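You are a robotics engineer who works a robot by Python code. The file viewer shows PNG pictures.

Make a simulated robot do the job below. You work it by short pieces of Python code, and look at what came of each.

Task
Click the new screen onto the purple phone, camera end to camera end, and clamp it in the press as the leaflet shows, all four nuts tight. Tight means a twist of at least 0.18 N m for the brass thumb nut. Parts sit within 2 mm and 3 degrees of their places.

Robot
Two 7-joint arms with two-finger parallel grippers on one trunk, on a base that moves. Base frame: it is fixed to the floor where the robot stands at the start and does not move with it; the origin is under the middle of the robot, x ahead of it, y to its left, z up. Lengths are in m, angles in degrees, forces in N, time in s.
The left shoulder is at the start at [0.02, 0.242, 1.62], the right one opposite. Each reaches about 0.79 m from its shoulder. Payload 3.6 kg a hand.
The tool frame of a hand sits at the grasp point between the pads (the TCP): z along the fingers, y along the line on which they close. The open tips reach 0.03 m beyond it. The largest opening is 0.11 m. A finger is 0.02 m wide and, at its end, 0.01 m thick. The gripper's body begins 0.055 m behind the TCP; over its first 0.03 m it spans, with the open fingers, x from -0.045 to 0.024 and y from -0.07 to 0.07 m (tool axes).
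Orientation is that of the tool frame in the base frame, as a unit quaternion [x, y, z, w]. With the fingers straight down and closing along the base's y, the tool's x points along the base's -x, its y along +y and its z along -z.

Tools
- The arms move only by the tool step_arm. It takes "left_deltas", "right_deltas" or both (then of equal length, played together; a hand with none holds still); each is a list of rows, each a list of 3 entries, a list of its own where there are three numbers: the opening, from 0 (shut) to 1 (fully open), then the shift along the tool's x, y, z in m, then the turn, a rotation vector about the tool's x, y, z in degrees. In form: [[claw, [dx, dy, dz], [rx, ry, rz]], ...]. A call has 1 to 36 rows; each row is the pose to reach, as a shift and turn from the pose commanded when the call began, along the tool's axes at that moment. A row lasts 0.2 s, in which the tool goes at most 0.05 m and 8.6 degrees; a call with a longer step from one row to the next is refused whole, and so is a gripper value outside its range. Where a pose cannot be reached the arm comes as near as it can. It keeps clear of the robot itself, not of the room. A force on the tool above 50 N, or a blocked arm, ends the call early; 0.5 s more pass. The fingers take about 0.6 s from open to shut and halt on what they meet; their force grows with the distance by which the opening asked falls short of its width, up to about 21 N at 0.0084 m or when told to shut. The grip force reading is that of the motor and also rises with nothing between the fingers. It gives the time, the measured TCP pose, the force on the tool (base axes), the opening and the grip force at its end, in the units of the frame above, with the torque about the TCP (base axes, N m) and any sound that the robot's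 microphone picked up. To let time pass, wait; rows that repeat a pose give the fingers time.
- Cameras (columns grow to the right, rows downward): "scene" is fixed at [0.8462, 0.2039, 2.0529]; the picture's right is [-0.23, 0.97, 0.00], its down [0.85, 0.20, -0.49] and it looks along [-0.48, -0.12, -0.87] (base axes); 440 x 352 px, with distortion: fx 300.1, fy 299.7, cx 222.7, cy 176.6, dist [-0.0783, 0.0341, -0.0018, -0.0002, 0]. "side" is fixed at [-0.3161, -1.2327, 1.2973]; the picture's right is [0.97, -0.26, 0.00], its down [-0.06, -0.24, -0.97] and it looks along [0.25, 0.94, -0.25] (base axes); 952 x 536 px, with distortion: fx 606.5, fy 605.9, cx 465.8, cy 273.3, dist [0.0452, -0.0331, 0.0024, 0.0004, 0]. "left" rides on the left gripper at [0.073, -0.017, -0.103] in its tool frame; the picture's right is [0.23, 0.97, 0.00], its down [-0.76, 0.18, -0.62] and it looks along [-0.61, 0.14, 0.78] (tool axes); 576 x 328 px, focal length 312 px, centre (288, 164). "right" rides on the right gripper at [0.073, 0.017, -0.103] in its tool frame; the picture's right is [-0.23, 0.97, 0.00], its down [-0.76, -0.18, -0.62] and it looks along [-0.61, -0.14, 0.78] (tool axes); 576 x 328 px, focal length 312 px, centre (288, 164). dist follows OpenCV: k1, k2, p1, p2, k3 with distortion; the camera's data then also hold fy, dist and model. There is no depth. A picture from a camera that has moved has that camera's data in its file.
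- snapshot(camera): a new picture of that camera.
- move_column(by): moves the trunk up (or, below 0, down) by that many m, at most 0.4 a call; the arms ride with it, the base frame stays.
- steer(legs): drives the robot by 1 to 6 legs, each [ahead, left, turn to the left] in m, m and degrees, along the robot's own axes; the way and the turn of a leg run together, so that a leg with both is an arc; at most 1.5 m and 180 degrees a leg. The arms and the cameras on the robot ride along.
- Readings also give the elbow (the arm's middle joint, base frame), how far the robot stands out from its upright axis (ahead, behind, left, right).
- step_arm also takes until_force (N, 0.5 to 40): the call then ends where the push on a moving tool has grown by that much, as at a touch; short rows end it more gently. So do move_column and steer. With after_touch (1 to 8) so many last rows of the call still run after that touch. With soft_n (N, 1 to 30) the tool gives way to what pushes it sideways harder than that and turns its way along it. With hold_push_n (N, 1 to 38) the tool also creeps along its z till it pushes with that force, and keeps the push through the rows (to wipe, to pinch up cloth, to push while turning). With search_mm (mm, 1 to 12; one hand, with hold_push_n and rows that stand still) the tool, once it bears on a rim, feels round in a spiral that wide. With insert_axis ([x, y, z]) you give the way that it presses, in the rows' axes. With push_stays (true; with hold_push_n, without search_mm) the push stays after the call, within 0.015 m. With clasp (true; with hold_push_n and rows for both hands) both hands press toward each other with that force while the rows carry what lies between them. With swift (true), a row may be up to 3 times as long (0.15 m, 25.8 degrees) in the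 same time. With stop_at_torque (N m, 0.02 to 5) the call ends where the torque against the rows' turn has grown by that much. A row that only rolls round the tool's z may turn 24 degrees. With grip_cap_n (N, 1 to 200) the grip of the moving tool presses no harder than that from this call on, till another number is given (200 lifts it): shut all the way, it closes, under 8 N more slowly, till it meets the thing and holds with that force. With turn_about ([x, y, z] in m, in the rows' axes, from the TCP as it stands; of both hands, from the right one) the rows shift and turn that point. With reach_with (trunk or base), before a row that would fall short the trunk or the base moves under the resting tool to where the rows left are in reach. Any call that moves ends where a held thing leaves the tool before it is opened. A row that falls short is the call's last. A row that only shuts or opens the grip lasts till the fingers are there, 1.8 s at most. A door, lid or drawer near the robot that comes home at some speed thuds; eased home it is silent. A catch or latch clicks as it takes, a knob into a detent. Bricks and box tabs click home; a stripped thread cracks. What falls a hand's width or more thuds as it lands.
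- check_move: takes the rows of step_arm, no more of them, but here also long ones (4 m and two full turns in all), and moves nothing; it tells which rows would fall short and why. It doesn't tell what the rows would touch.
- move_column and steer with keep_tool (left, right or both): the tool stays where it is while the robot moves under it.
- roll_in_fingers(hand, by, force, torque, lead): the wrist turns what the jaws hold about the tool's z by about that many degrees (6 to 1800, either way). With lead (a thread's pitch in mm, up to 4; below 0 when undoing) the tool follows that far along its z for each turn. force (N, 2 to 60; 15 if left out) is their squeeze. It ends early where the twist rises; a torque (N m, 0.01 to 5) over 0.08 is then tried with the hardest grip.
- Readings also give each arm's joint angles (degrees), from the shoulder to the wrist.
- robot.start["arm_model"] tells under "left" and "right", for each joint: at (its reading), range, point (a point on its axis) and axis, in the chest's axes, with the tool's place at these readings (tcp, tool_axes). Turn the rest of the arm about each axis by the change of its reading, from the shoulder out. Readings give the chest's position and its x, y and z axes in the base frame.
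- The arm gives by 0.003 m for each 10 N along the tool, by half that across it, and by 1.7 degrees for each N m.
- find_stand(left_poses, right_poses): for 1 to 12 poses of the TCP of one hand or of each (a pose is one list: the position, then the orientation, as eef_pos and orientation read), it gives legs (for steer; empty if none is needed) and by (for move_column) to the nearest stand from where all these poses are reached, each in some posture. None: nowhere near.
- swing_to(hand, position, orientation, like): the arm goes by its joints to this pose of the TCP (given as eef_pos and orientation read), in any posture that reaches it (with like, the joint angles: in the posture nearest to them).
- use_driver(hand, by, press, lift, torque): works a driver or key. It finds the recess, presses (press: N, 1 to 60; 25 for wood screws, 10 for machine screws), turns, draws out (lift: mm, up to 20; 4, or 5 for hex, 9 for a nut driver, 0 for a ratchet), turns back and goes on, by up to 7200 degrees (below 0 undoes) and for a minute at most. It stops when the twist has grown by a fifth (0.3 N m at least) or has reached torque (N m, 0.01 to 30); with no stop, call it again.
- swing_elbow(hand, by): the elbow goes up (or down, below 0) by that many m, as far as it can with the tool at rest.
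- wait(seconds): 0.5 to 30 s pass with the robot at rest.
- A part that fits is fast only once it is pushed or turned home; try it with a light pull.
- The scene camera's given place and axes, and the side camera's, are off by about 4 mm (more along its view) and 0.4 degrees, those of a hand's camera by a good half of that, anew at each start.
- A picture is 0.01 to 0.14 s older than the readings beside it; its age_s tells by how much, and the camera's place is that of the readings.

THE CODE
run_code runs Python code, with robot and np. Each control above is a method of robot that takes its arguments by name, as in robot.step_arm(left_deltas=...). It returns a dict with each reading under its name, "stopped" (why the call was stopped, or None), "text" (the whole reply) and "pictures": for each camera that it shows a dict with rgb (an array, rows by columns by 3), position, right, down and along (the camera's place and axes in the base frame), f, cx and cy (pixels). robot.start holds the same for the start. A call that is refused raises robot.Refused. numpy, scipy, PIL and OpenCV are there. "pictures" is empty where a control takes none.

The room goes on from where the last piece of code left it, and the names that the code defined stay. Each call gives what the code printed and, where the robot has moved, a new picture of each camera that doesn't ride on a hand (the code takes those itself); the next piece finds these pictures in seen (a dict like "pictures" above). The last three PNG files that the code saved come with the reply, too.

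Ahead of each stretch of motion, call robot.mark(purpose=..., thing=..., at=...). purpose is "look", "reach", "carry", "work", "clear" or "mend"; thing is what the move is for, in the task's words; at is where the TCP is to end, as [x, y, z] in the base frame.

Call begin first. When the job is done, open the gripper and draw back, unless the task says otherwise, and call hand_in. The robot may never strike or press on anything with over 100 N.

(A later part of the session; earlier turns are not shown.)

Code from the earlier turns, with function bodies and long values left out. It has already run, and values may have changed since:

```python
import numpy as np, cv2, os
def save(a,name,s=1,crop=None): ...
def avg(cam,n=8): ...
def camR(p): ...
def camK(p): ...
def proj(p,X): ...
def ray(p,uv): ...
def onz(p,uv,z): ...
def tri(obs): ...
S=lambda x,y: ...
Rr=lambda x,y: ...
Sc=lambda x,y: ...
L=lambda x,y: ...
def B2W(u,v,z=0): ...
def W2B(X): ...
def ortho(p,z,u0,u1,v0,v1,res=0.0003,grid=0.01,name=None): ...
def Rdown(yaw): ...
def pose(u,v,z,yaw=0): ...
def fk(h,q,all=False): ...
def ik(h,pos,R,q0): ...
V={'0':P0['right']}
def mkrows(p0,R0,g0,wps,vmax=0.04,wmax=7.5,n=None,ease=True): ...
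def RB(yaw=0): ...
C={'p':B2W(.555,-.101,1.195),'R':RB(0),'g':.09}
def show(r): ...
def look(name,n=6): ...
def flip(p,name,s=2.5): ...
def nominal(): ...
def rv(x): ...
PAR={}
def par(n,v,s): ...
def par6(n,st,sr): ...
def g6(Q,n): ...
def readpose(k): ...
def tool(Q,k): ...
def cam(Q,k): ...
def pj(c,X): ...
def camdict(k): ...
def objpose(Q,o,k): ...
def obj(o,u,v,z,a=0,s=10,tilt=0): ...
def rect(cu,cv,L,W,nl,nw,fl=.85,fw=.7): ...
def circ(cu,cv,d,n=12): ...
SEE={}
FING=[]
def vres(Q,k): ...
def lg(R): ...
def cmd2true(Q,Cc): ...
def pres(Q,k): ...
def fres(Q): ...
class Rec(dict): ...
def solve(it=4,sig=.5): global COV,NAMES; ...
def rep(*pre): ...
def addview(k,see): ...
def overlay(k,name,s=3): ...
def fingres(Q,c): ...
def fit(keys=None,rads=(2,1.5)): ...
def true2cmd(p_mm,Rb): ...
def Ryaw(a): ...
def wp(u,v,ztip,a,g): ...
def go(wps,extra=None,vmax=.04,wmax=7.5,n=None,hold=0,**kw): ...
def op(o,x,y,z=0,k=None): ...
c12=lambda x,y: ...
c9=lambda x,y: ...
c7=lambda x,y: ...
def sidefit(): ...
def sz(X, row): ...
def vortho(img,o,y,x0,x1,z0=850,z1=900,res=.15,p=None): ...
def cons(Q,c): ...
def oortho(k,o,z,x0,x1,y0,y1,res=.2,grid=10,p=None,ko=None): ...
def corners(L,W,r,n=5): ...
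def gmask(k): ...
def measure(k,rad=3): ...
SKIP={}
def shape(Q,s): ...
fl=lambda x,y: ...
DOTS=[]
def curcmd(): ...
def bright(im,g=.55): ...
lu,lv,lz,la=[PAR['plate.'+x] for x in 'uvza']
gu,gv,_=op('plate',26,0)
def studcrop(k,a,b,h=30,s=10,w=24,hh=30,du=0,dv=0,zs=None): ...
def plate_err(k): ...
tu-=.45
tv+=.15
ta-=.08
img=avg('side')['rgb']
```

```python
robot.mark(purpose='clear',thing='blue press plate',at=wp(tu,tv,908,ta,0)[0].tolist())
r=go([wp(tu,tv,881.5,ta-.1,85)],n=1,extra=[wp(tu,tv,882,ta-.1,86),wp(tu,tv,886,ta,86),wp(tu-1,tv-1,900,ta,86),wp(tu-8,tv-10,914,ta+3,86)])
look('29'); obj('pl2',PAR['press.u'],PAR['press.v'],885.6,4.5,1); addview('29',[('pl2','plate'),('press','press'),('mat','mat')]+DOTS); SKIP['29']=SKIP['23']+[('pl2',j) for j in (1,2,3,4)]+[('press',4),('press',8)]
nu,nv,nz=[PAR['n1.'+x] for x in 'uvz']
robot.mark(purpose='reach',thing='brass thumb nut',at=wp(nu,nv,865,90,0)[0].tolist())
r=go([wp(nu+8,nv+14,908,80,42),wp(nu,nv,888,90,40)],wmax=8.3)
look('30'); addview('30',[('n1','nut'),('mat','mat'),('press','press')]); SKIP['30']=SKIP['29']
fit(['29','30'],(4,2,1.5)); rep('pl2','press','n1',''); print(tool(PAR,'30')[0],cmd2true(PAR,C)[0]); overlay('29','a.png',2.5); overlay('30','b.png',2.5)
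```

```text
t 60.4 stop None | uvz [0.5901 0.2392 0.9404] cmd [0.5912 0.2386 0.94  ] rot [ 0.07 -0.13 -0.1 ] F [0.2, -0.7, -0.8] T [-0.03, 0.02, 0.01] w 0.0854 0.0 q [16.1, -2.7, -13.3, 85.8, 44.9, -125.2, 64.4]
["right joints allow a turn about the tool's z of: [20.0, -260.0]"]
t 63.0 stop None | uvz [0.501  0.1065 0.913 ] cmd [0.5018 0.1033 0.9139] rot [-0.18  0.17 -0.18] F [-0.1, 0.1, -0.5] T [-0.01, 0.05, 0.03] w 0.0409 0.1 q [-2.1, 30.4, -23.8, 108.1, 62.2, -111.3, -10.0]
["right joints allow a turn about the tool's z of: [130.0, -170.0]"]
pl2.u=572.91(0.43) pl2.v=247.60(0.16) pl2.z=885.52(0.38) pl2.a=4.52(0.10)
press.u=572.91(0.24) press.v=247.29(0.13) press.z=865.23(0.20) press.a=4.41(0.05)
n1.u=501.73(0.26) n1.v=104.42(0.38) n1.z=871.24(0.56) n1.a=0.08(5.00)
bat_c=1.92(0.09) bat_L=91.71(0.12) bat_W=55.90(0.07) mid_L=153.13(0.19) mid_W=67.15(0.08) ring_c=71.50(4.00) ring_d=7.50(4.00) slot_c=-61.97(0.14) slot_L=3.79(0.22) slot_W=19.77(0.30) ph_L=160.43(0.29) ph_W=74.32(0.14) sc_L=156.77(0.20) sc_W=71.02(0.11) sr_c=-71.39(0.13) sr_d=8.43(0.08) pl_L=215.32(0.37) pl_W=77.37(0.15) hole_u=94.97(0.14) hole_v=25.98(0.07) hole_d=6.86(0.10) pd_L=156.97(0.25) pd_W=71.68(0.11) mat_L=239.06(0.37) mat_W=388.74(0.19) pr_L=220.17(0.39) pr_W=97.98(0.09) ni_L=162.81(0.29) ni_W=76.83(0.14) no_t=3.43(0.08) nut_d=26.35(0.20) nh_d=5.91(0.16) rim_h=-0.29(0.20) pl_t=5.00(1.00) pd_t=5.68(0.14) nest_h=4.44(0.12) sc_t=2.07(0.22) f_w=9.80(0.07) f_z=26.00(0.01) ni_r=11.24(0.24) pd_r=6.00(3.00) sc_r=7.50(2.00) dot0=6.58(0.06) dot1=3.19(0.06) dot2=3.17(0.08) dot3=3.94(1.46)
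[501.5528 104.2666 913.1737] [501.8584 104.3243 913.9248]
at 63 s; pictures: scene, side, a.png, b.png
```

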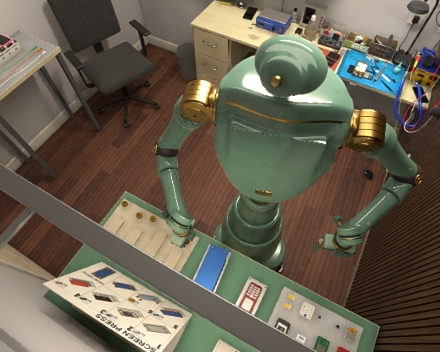

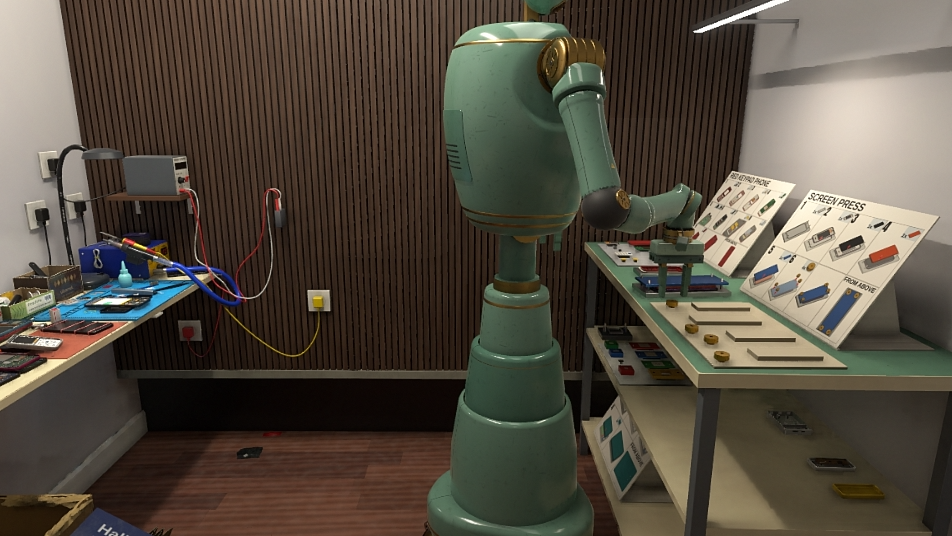

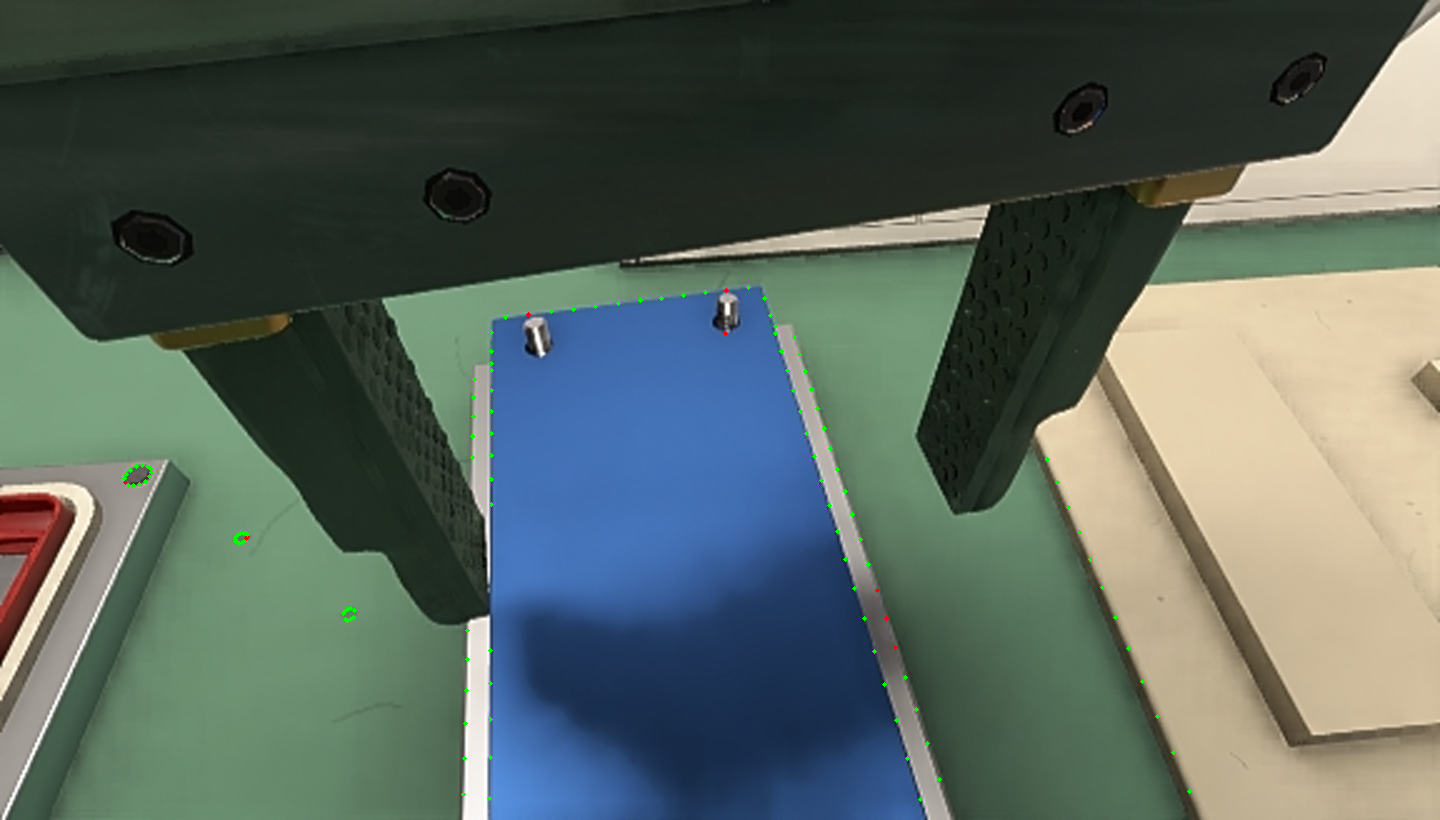

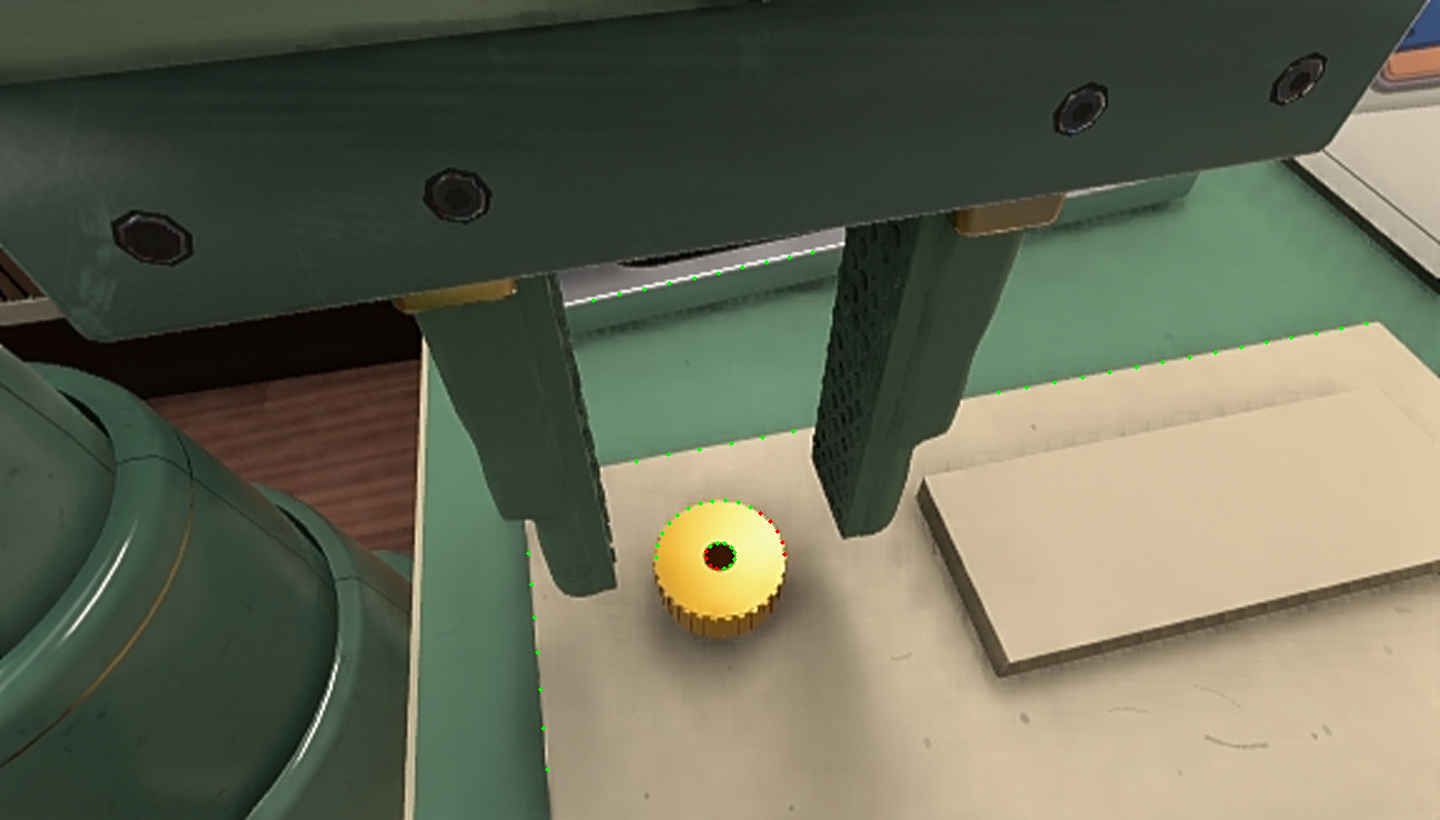

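```python
def stud(a,b): return op('press',a*PAR['hole_u'],b*PAR['hole_v'],29.2)
nu,nv,nz=[PAR['n1.'+x] for x in 'uvz']
r=go([wp(nu,nv,876,90,38)],n=1,extra=[wp(nu,nv,867,90,36),wp(nu,nv,865,90,36),wp(nu,nv,865,90,0)])
look('31'); obj('Hn1',0,0,-19.8,0,2); addview('31',[('Hn1','nut'),('mat','mat')])
fit(['31'],(4,2,1.5)); rep('Hn1','n1'); print(tool(PAR,'31')[0],cmd2true(PAR,C)[0]); overlay('31','a.png',2.5)
if 0.022<r['right_grip_width']<0.029:
    S_=stud(-1,-1); print(S_)
    tu,tv,_=S_-rv([0,0,90])@np.array([PAR['Hn1.u'],PAR['Hn1.v'],0])
    robot.mark(purpose='carry',thing='brass thumb nut',at=wp(tu,tv,901,90,0)[0].tolist())
    r=go([wp(nu,nv+3,890,90,0),wp(nu-6,nv+35,912,90,0),wp(tu+2,tv-32,915,90,0)],vmax=.03)
    look('32'); addview('32',[('Hn1','nut'),('pl2','plate'),('press','press')]); SKIP['32']=SKIP['29']
    fit(['32'],(4,2,1.5)); rep('Hn1','pl2','press'); print(tool(PAR,'32')[0],cmd2true(PAR,C)[0]); overlay('32','b.png',2.5)
    save(np.hstack([studcrop('32',-1,-1,h=50,zs=(20.3,29.2)),studcrop('32',-1,1,h=50,zs=(20.3,29.2)),studcrop('29',1,1,h=50,zs=(20.3,29.2))]),'c.png')
```

```text
t 64.4 stop None | uvz [0.5019 0.1047 0.8913] cmd [0.5017 0.1034 0.891 ] rot [-0.19  0.17 -0.18] F [0.6, -0.4, 0.0] T [0.0, 0.03, 0.01] w 0.0244 20.8 q [-1.8, 29.6, -25.1, 103.7, 58.6, -105.9, -13.6]
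["right joints allow a turn about the tool's z of: [120.0, -170.0]"]
Hn1.u=-0.42(0.72) Hn1.v=-0.43(0.19) Hn1.z=-19.30(1.11) Hn1.a=-0.00(5.00)
n1.u=501.53(0.24) n1.v=104.38(0.36) n1.z=871.32(0.55) n1.a=0.09(5.00)
[501.8008 104.6645 890.8993] [501.7233 104.4589 891.0037]
[480.1722 214.0899 894.4557]
t 65.9 stop None | uvz [0.4825 0.1818 0.9408] cmd [0.4817 0.1814 0.9411] rot [-0.19  0.17 -0.19] F [0.6, 0.2, 0.2] T [0.04, 0.0, 0.0] w 0.0244 20.9 q [2.2, 20.9, -30.2, 111.9, 63.5, -126.4, 4.6]
["right joints allow a turn about the tool's z of: [90.0, -190.0]"]
Hn1.u=-0.51(0.63) Hn1.v=-0.40(0.17) Hn1.z=-19.18(0.99) Hn1.a=-0.00(5.00)
pl2.u=572.46(0.36) pl2.v=247.65(0.15) pl2.z=885.76(0.30) pl2.a=4.46(0.09)
press.u=572.89(0.23) press.v=247.32(0.13) press.z=865.24(0.19) press.a=4.38(0.05)
[482.3269 182.0806 940.9912] [481.7757 182.5085 940.9923]
at 66 s; pictures: scene, side, a.png, b.png, c.png
```

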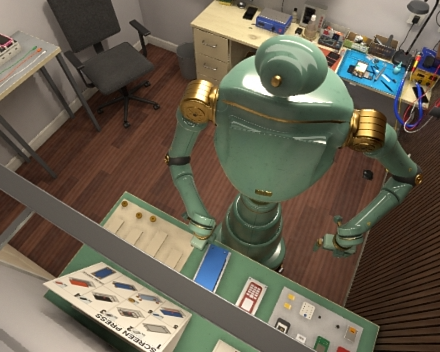

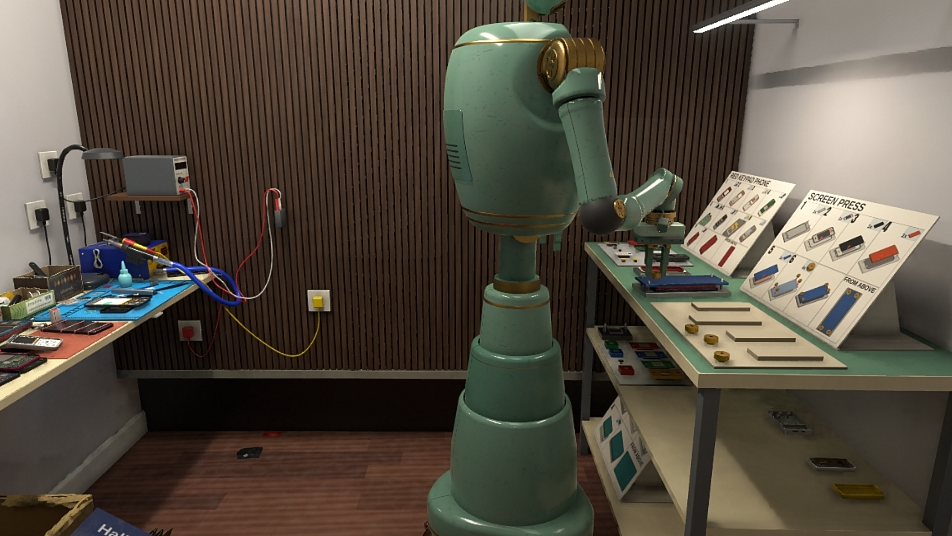

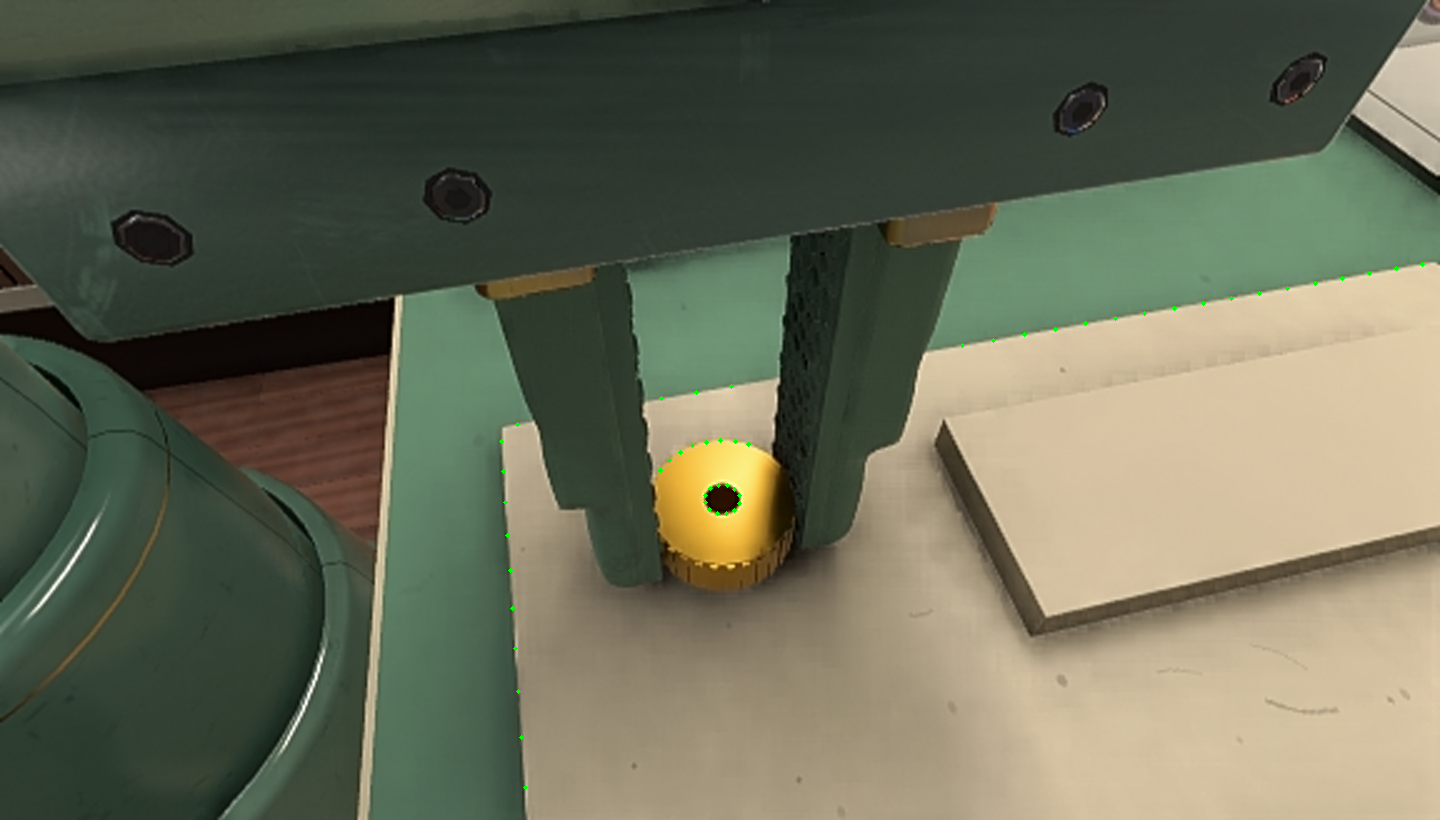

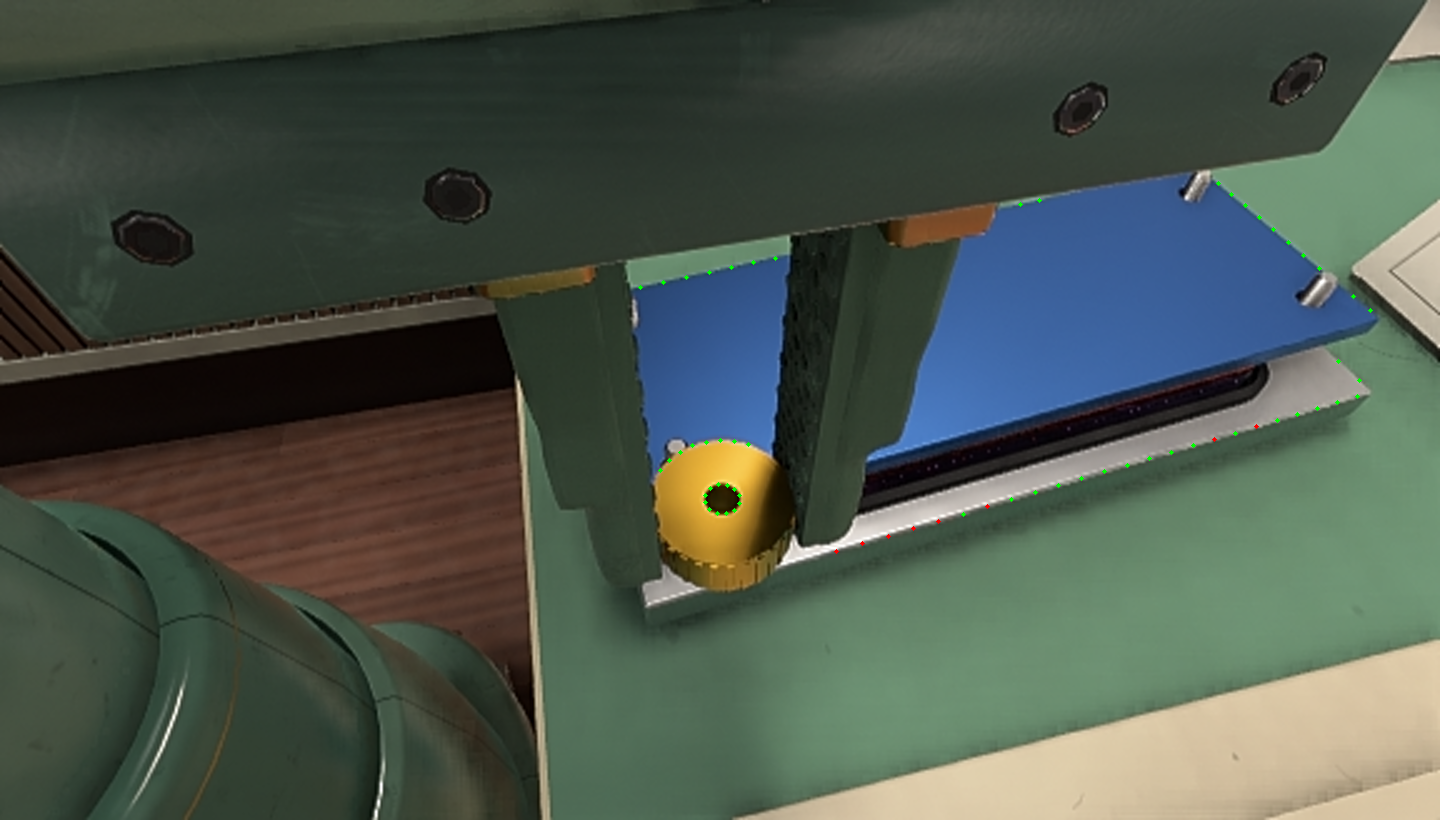

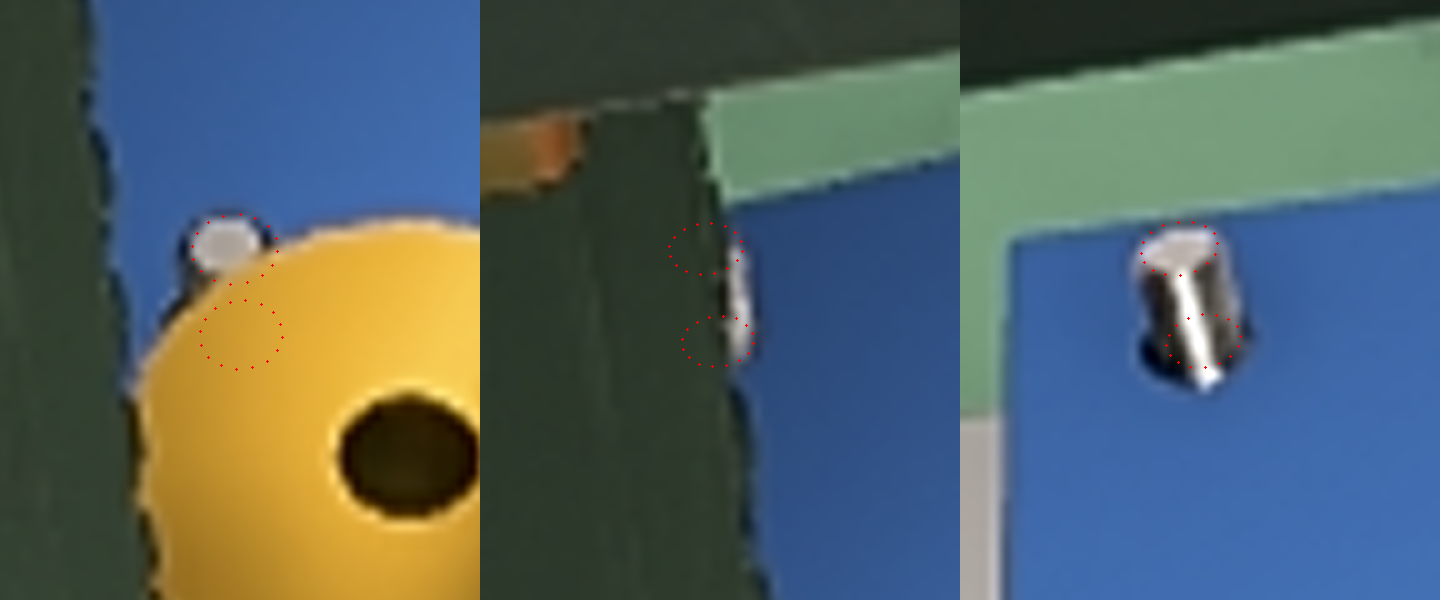

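```python
par('stud_h',29.2,.3)
def studQ(Q,a,b):
    t,R=objpose(Q,'press',None); return t+R@np.array([a*Q['hole_u'],b*Q['hole_v'],Q['stud_h']])
PTS=[('32',-1,-1,pj(cam(PAR,'32'),stud(-1,-1))+[.8,.6]),('29',1,1,pj(cam(PAR,'29'),stud(1,1))+[.1,0]),
     ('10',1,1,pj(cam(PAR,'10'),op('press',94.9,26,30))+[-.4,-.8]),('10',1,-1,pj(cam(PAR,'10'),op('press',94.9,-26,30))+[-.1,-.9])]
def ptres(Q,c): return np.concatenate([(pj(cam(Q,k),studQ(Q,a,b))-uv)/.25 for k,a,b,uv in PTS])
FING[:]=[fingres,cons,ptres]
par('Hn1.z',PAR['n1.z']-tool(PAR,'31')[0][2],.4)
solve(3); rep('Hn1','press','he'); S_=stud(-1,-1); print(S_,tool(PAR,'32')[0])
YA=140
tu,tv,_=S_-rv([0,0,YA])@np.array([PAR['Hn1.u'],PAR['Hn1.v'],0])
r=go([wp(tu,tv-4,912,YA-8,0),wp(tu,tv,904.5,YA,0)],wmax=8.3)
look('33'); addview('33',[('Hn1','nut'),('pl2','plate'),('press','press')]); SKIP['33']=SKIP['29']
def nut_err(o,k,a,b):
    t,R=objpose(PAR,o,k); e=t+R@[0,0,-14]-stud(a,b); print('nut bottom - stud top',e.round(2),'tool',tool(PAR,k)[0],'cmd',cmd2true(PAR,C)[0]); return e
fit(['33'],(4,2,1.5)); rep('Hn1','pl2','press'); e=nut_err('Hn1','33',-1,-1); overlay('33','b.png',2.5)
save(np.hstack([studcrop('33',-1,1,h=50,zs=(20.3,29.2)),studcrop('32',1,-1,h=50,zs=(20.3,29.2))]),'c.png')
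img=avg('side')['rgb']; save(np.vstack([vortho(img,'press',y,-125,105,870,920) for y in (-26,)]),'a.png')
```

```text
Hn1.u=-0.29(0.26) Hn1.v=-0.45(0.11) Hn1.z=-19.54(0.38) Hn1.a=0.00(5.00)
press.u=572.70(0.20) press.v=247.31(0.13) press.z=865.28(0.19) press.a=4.38(0.04)
he.x=0.24(0.11) he.rx=-0.01(0.03) he.y=0.31(0.11) he.ry=0.07(0.03) he.z=1.52(0.15) he.rz=0.20(0.04)
[479.9933 214.1883 894.4793] [482.505  181.9989 940.8112]
t 67.8 stop None | uvz [0.4811 0.2147 0.9308] cmd [0.4794 0.2129 0.9306] rot [-0.31 -0.   -0.07] F [0.0, -0.4, -0.6] T [0.0, -0.02, -0.01] w 0.0244 20.7 q [10.8, 24.4, -44.0, 107.5, 64.4, -119.0, -38.1]
["right joints allow a turn about the tool's z of: [120.0, -140.0]"]
Hn1.u=-0.30(0.25) Hn1.v=-0.43(0.10) Hn1.z=-19.56(0.38) Hn1.a=-0.00(5.00)
pl2.u=572.27(0.27) pl2.v=247.65(0.14) pl2.z=885.85(0.26) pl2.a=4.49(0.08)
press.u=572.56(0.18) press.v=247.36(0.12) press.z=865.37(0.19) press.a=4.37(0.04)
nut bottom - stud top [ 1.06 -0.71  1.98] tool [480.3307 213.5333 930.1101] cmd [479.5305 214.0403 930.4723]
at 68 s; pictures: scene, side, b.png, c.png, a.png
```

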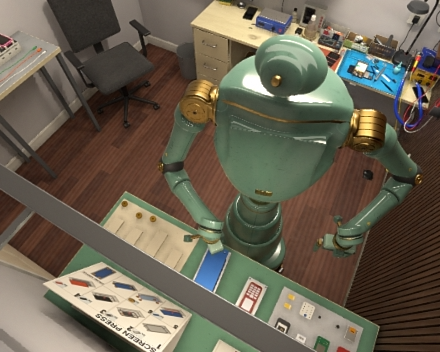

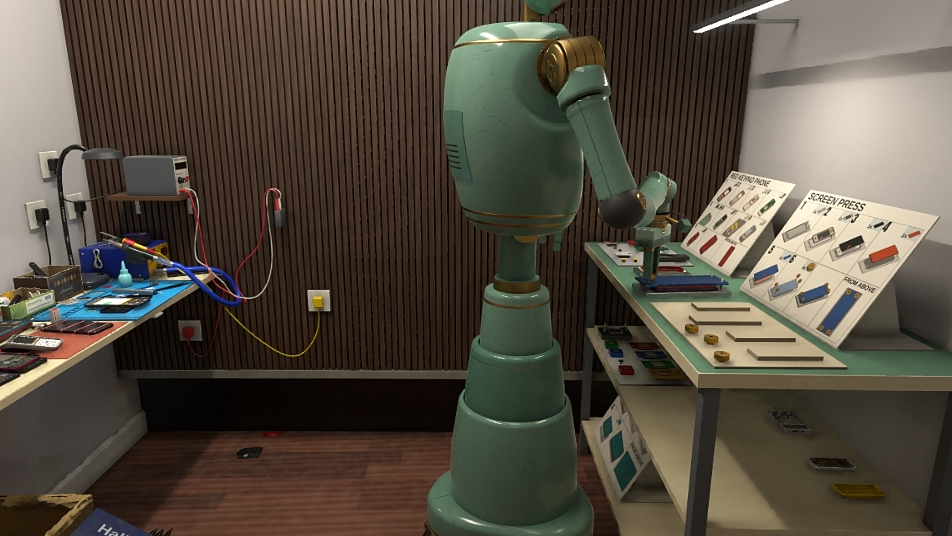

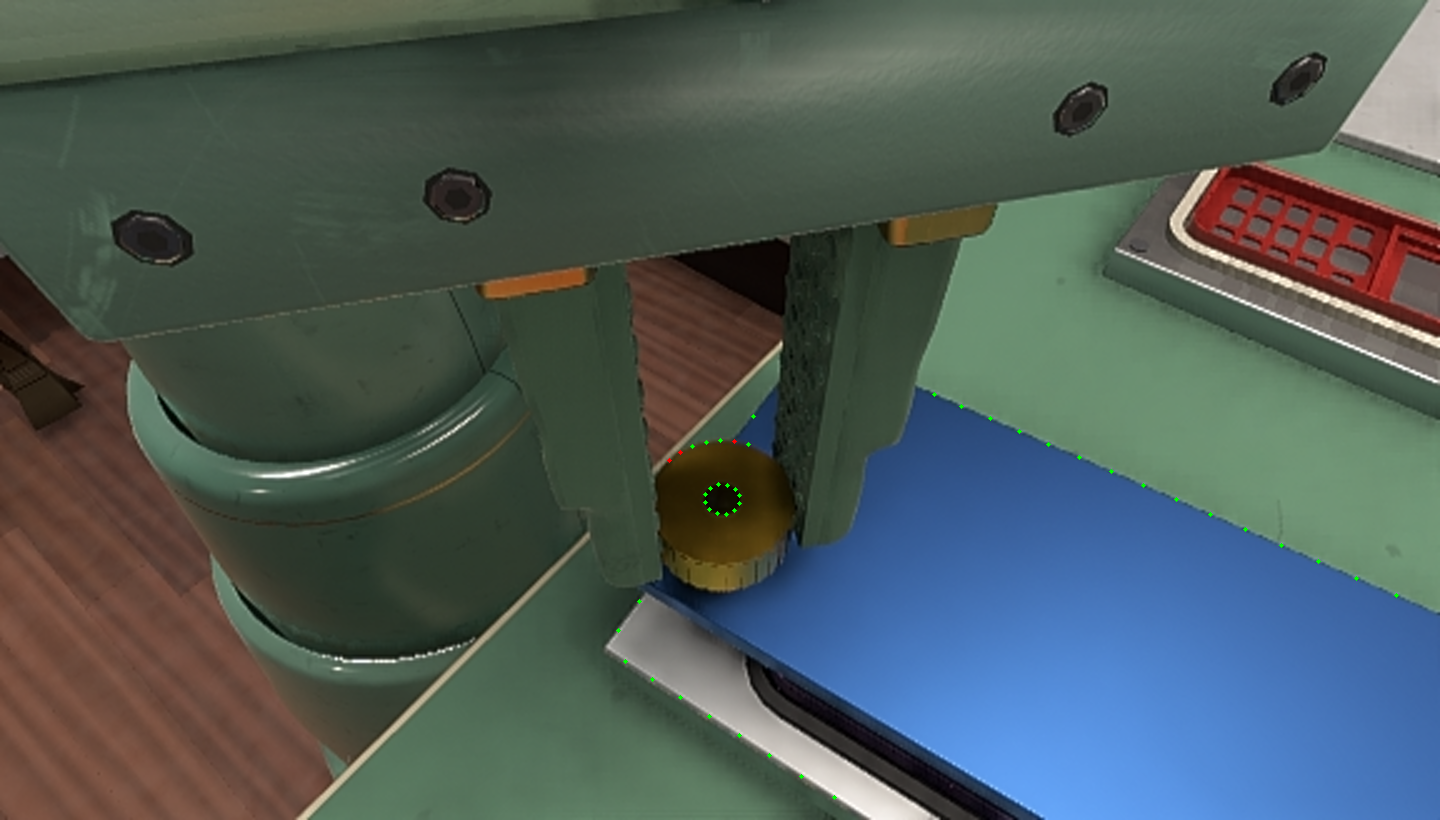

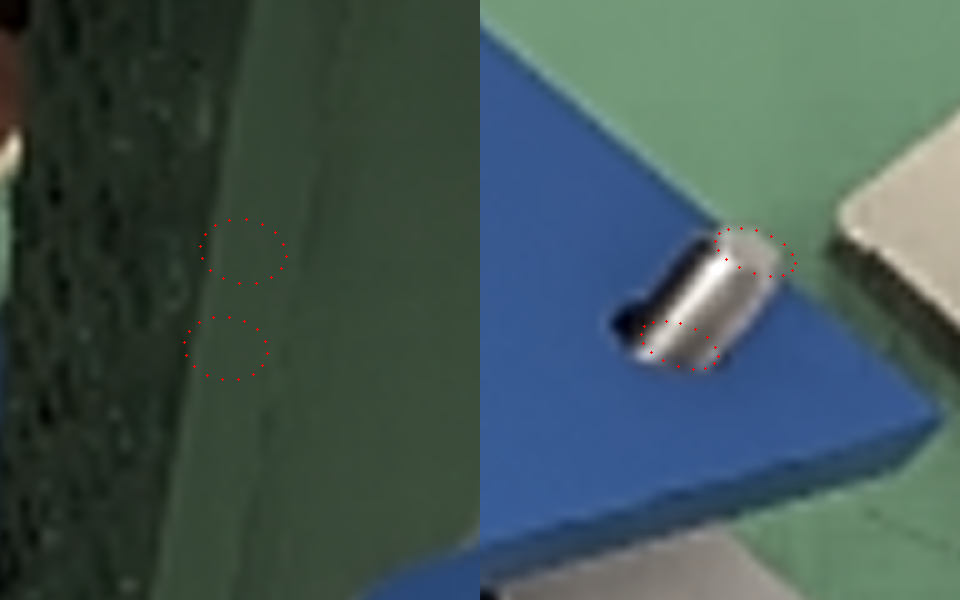

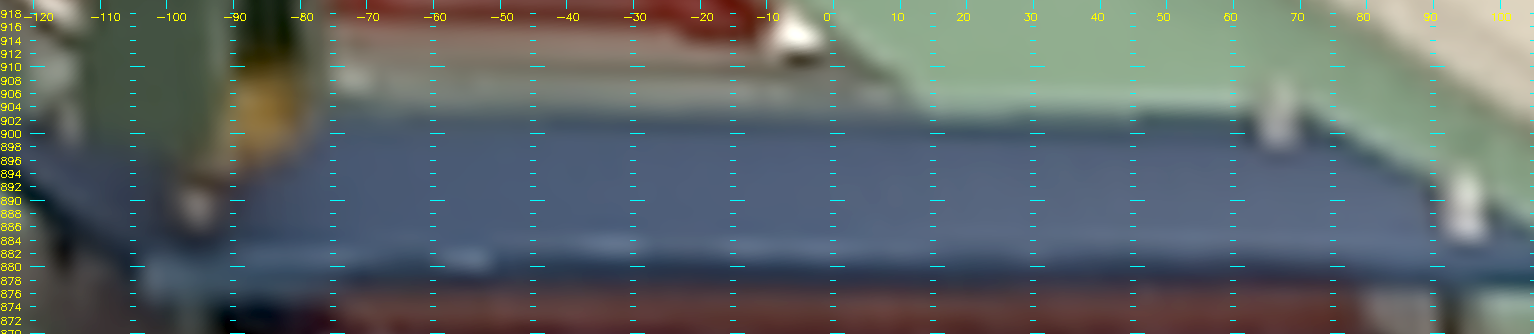

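```python
tu,tv,_,ta=curcmd(); tu-=.65; tv+=.45
r=go([wp(tu,tv,903.5,ta,0)],n=1,extra=[wp(tu,tv,z_,ta,0) for z_ in (901.5,899.5)],hold=2)
look('34'); V['34']['C']=None; addview('34',SEE['33']); SKIP['34']=SKIP['29']
fit(['34'],(4,2,1.5)); e=nut_err('Hn1','34',-1,-1); overlay('34','b.png',2.5)
```

```text
t 68.9 stop None | uvz [0.4793 0.2154 0.9269] cmd [0.4787 0.2134 0.9256] rot [-0.17 -0.21 -0.22] F [0.8, 0.8, 2.5] T [0.06, -0.07, 0.02] w 0.0244 21.1 q [10.5, 24.4, -44.3, 107.2, 63.3, -117.8, -38.6]
['right_mean force: [1.09, 0.9, 1.86]', "right joints allow a turn about the tool's z of: [120.0, -140.0]"]
nut bottom - stud top [-0.84  0.09 -1.61] tool [478.324  214.318  926.5728] cmd [478.8729 214.5155 925.5139]
at 69 s; pictures: scene, side, b.png
```

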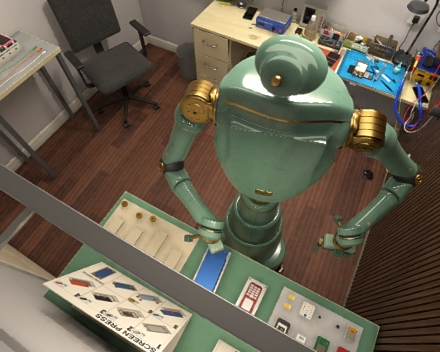

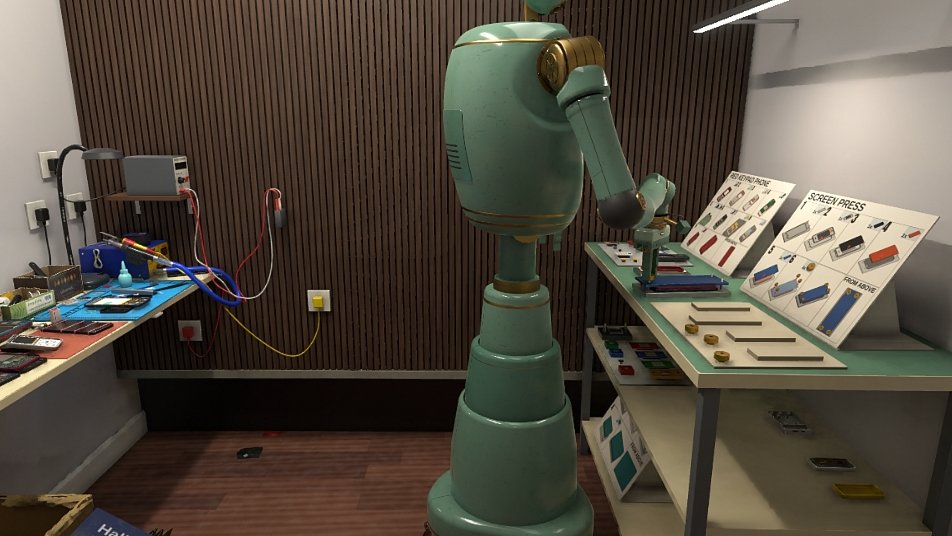

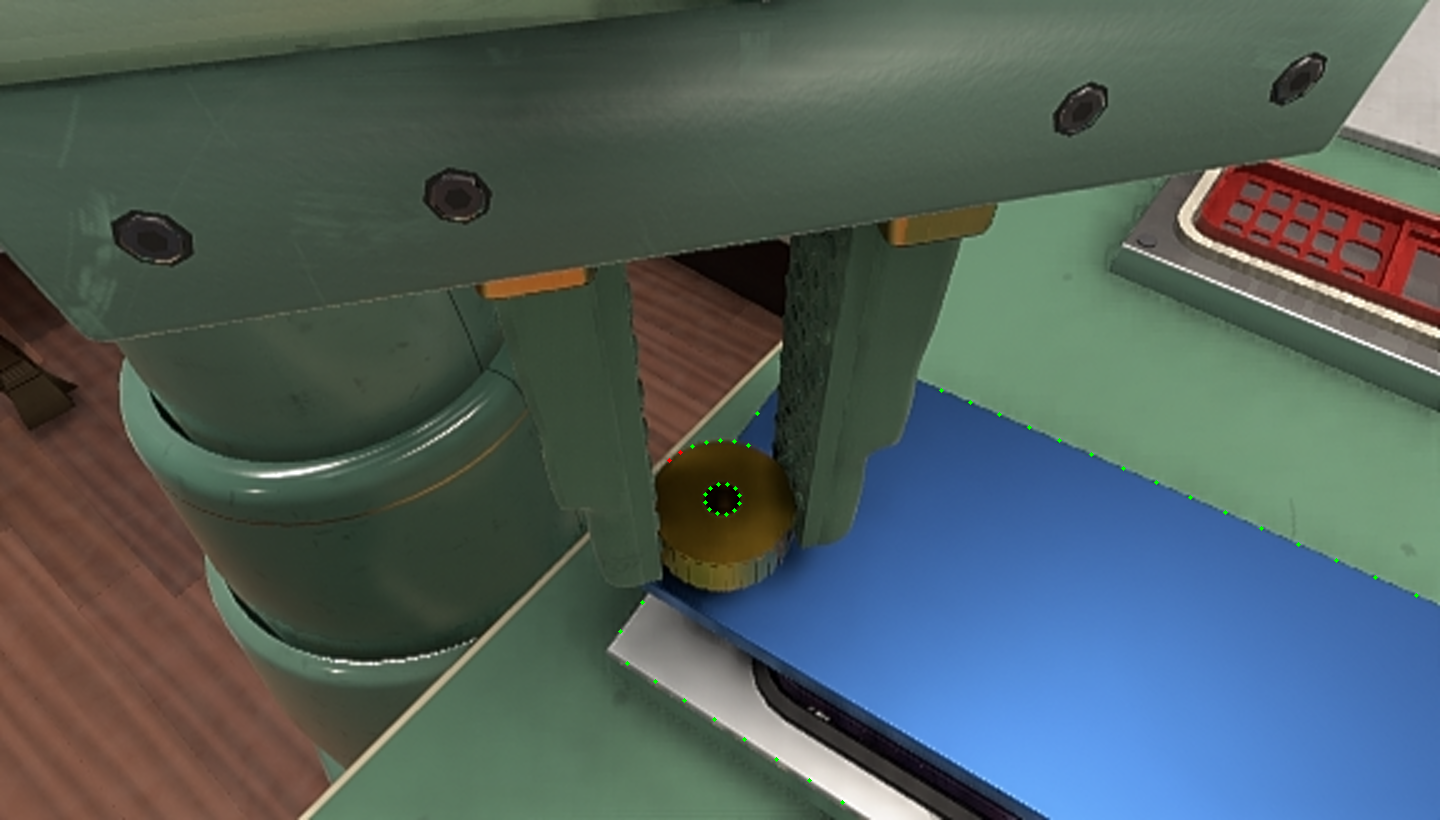

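```python
S_=stud(-1,-1); tu,tv,_=S_-rv([0,0,ta])@np.array([PAR['Hn1.u'],PAR['Hn1.v'],0])
r=go([wp(tu,tv,898,ta,0)],n=2,hold=2)
look('35'); V['35']['C']=None; addview('35',SEE['33']); SKIP['35']=SKIP['29']
fit(['35'],(4,2,1.5)); e=nut_err('Hn1','35',-1,-1); overlay('35','b.png',2.5)
```

```text
t 69.8 stop None | uvz [0.4788 0.2148 0.9248] cmd [0.4792 0.213  0.9241] rot [-0.06 -0.01 -0.22] F [1.4, 2.4, -1.2] T [0.06, -0.01, 0.02] w 0.0243 21.1 q [10.6, 24.3, -44.4, 106.6, 63.2, -117.3, -39.0]
['right_mean force: [0.65, 2.75, -0.41]', "right joints allow a turn about the tool's z of: [120.0, -140.0]"]
nut bottom - stud top [-0.48  0.38 -3.91] tool [478.7395 214.6197 924.3184] cmd [479.2838 214.1963 924.0208]
at 70 s; pictures: scene, side, b.png
```

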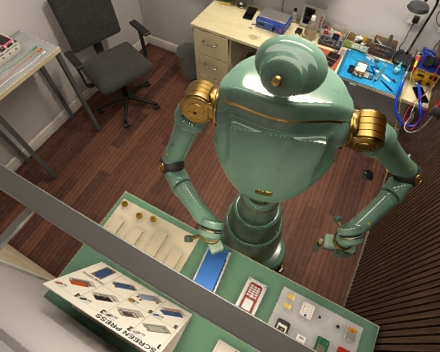

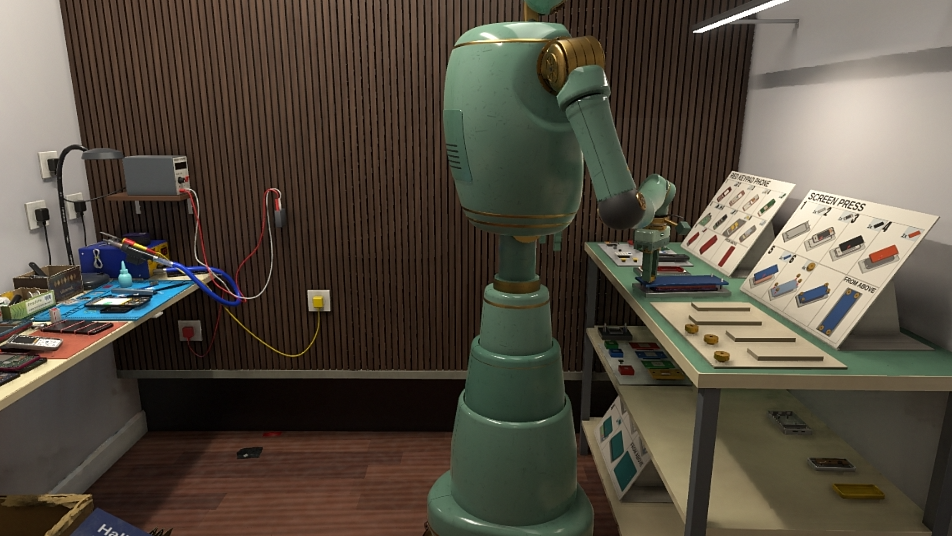

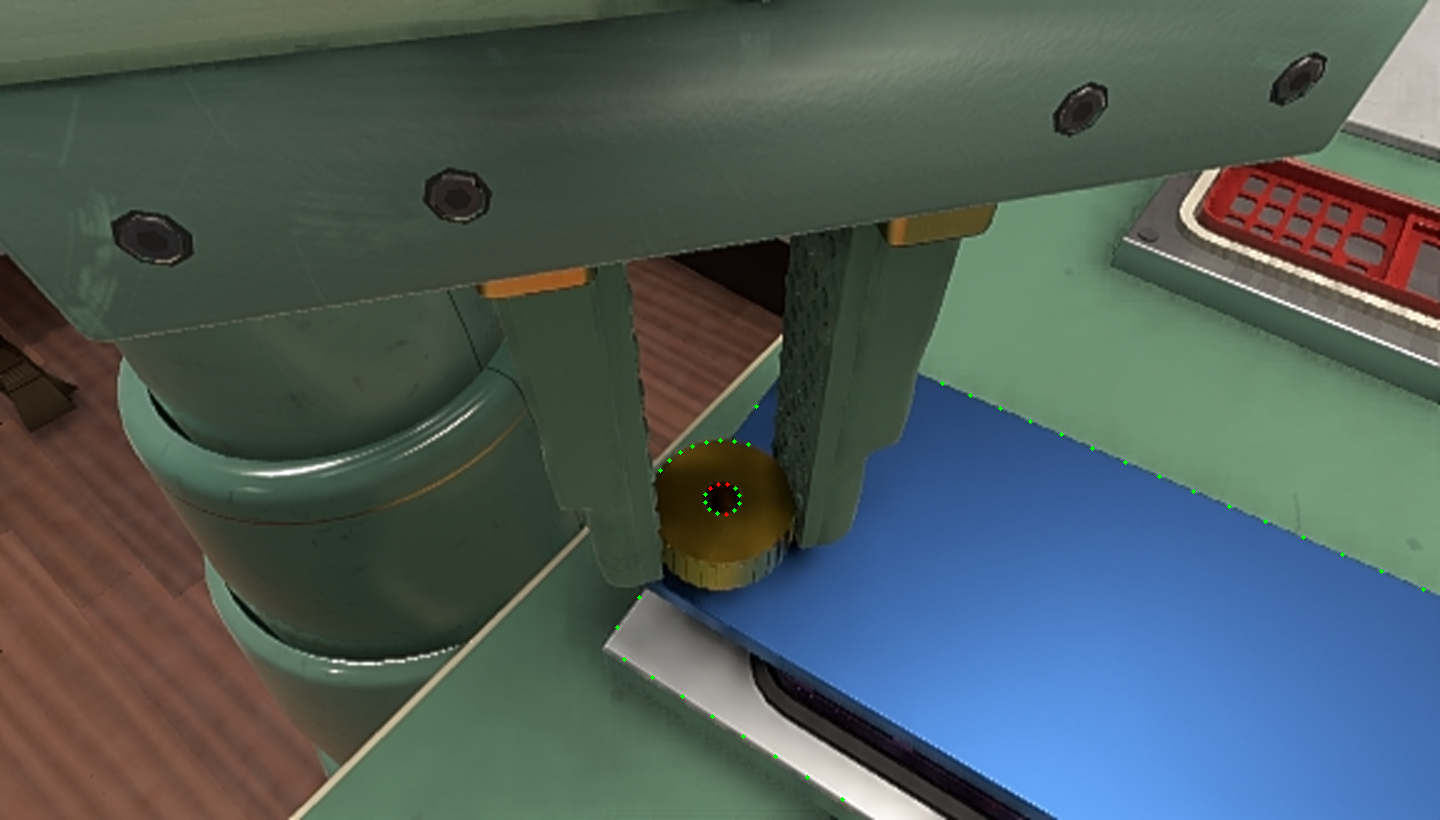

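```python
robot.mark(purpose='work',thing='brass thumb nut',at=wp(tu,tv,893.3,ta,0)[0].tolist())
tv+=.35
r=go([wp(tu,tv,896.8,ta,0)],n=1,hold=2)
look('36'); V['36']['C']=None; addview('36',SEE['33']); SKIP['36']=SKIP['29']
fit(['36'],(4,2,1.5)); e=nut_err('Hn1','36',-1,-1)
if r['right_mean force'][2]>2:
    r=go([wp(tu,tv,896.8,ta-100,0)],wmax=20,hold=1)
    look('37'); V['37']['C']=None; obj('Hn1b',PAR['Hn1.u'],PAR['Hn1.v'],PAR['Hn1.z'],0,.5); addview('37',[('Hn1b','nut')]+SEE['33'][1:]); SKIP['37']=SKIP['29']
    fit(['37'],(4,2,1.5)); rep('Hn1b'); e=nut_err('Hn1b','37',-1,-1); overlay('37','b.png',2.5)
```

```text
t 70.5 stop None | uvz [0.4792 0.2155 0.9218] cmd [0.4792 0.2134 0.9229] rot [-0.21 -0.06 -0.22] F [-0.2, 1.5, -1.6] T [0.03, 0.0, -0.01] w 0.0242 21.0 q [10.6, 24.3, -44.4, 106.3, 62.9, -116.9, -39.3]
['right_mean force: [-0.47, 2.09, -0.01]', "right joints allow a turn about the tool's z of: [120.0, -140.0]"]
nut bottom - stud top [-0.56  0.87 -5.87] tool [478.6631 215.1172 922.3527] cmd [479.2889 214.5265 922.7875]
at 71 s; pictures: scene, side
```

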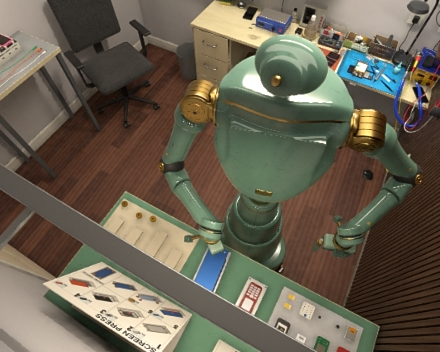

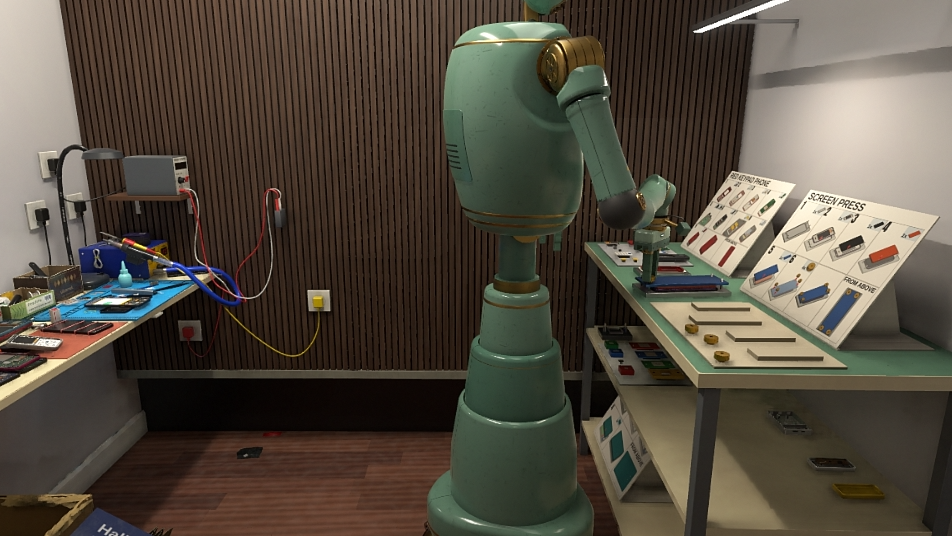

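```python
def nutcrop(k,s=5): return cv2.resize(bright(np.ascontiguousarray(V[k]['rgb'][75:165,250:325][::-1,::-1]),.7),None,fx=s,fy=s,interpolation=cv2.INTER_CUBIC)
save(np.hstack([nutcrop(k) for k in ('33','34','35','36')]),'a.png')
img2=avg('side')['rgb']; save(np.vstack([vortho(i,'press',-26,-125,105,870,920) for i in (img,img2)]),'b.png')
```

```text
at 71 s; pictures: a.png, b.png
```

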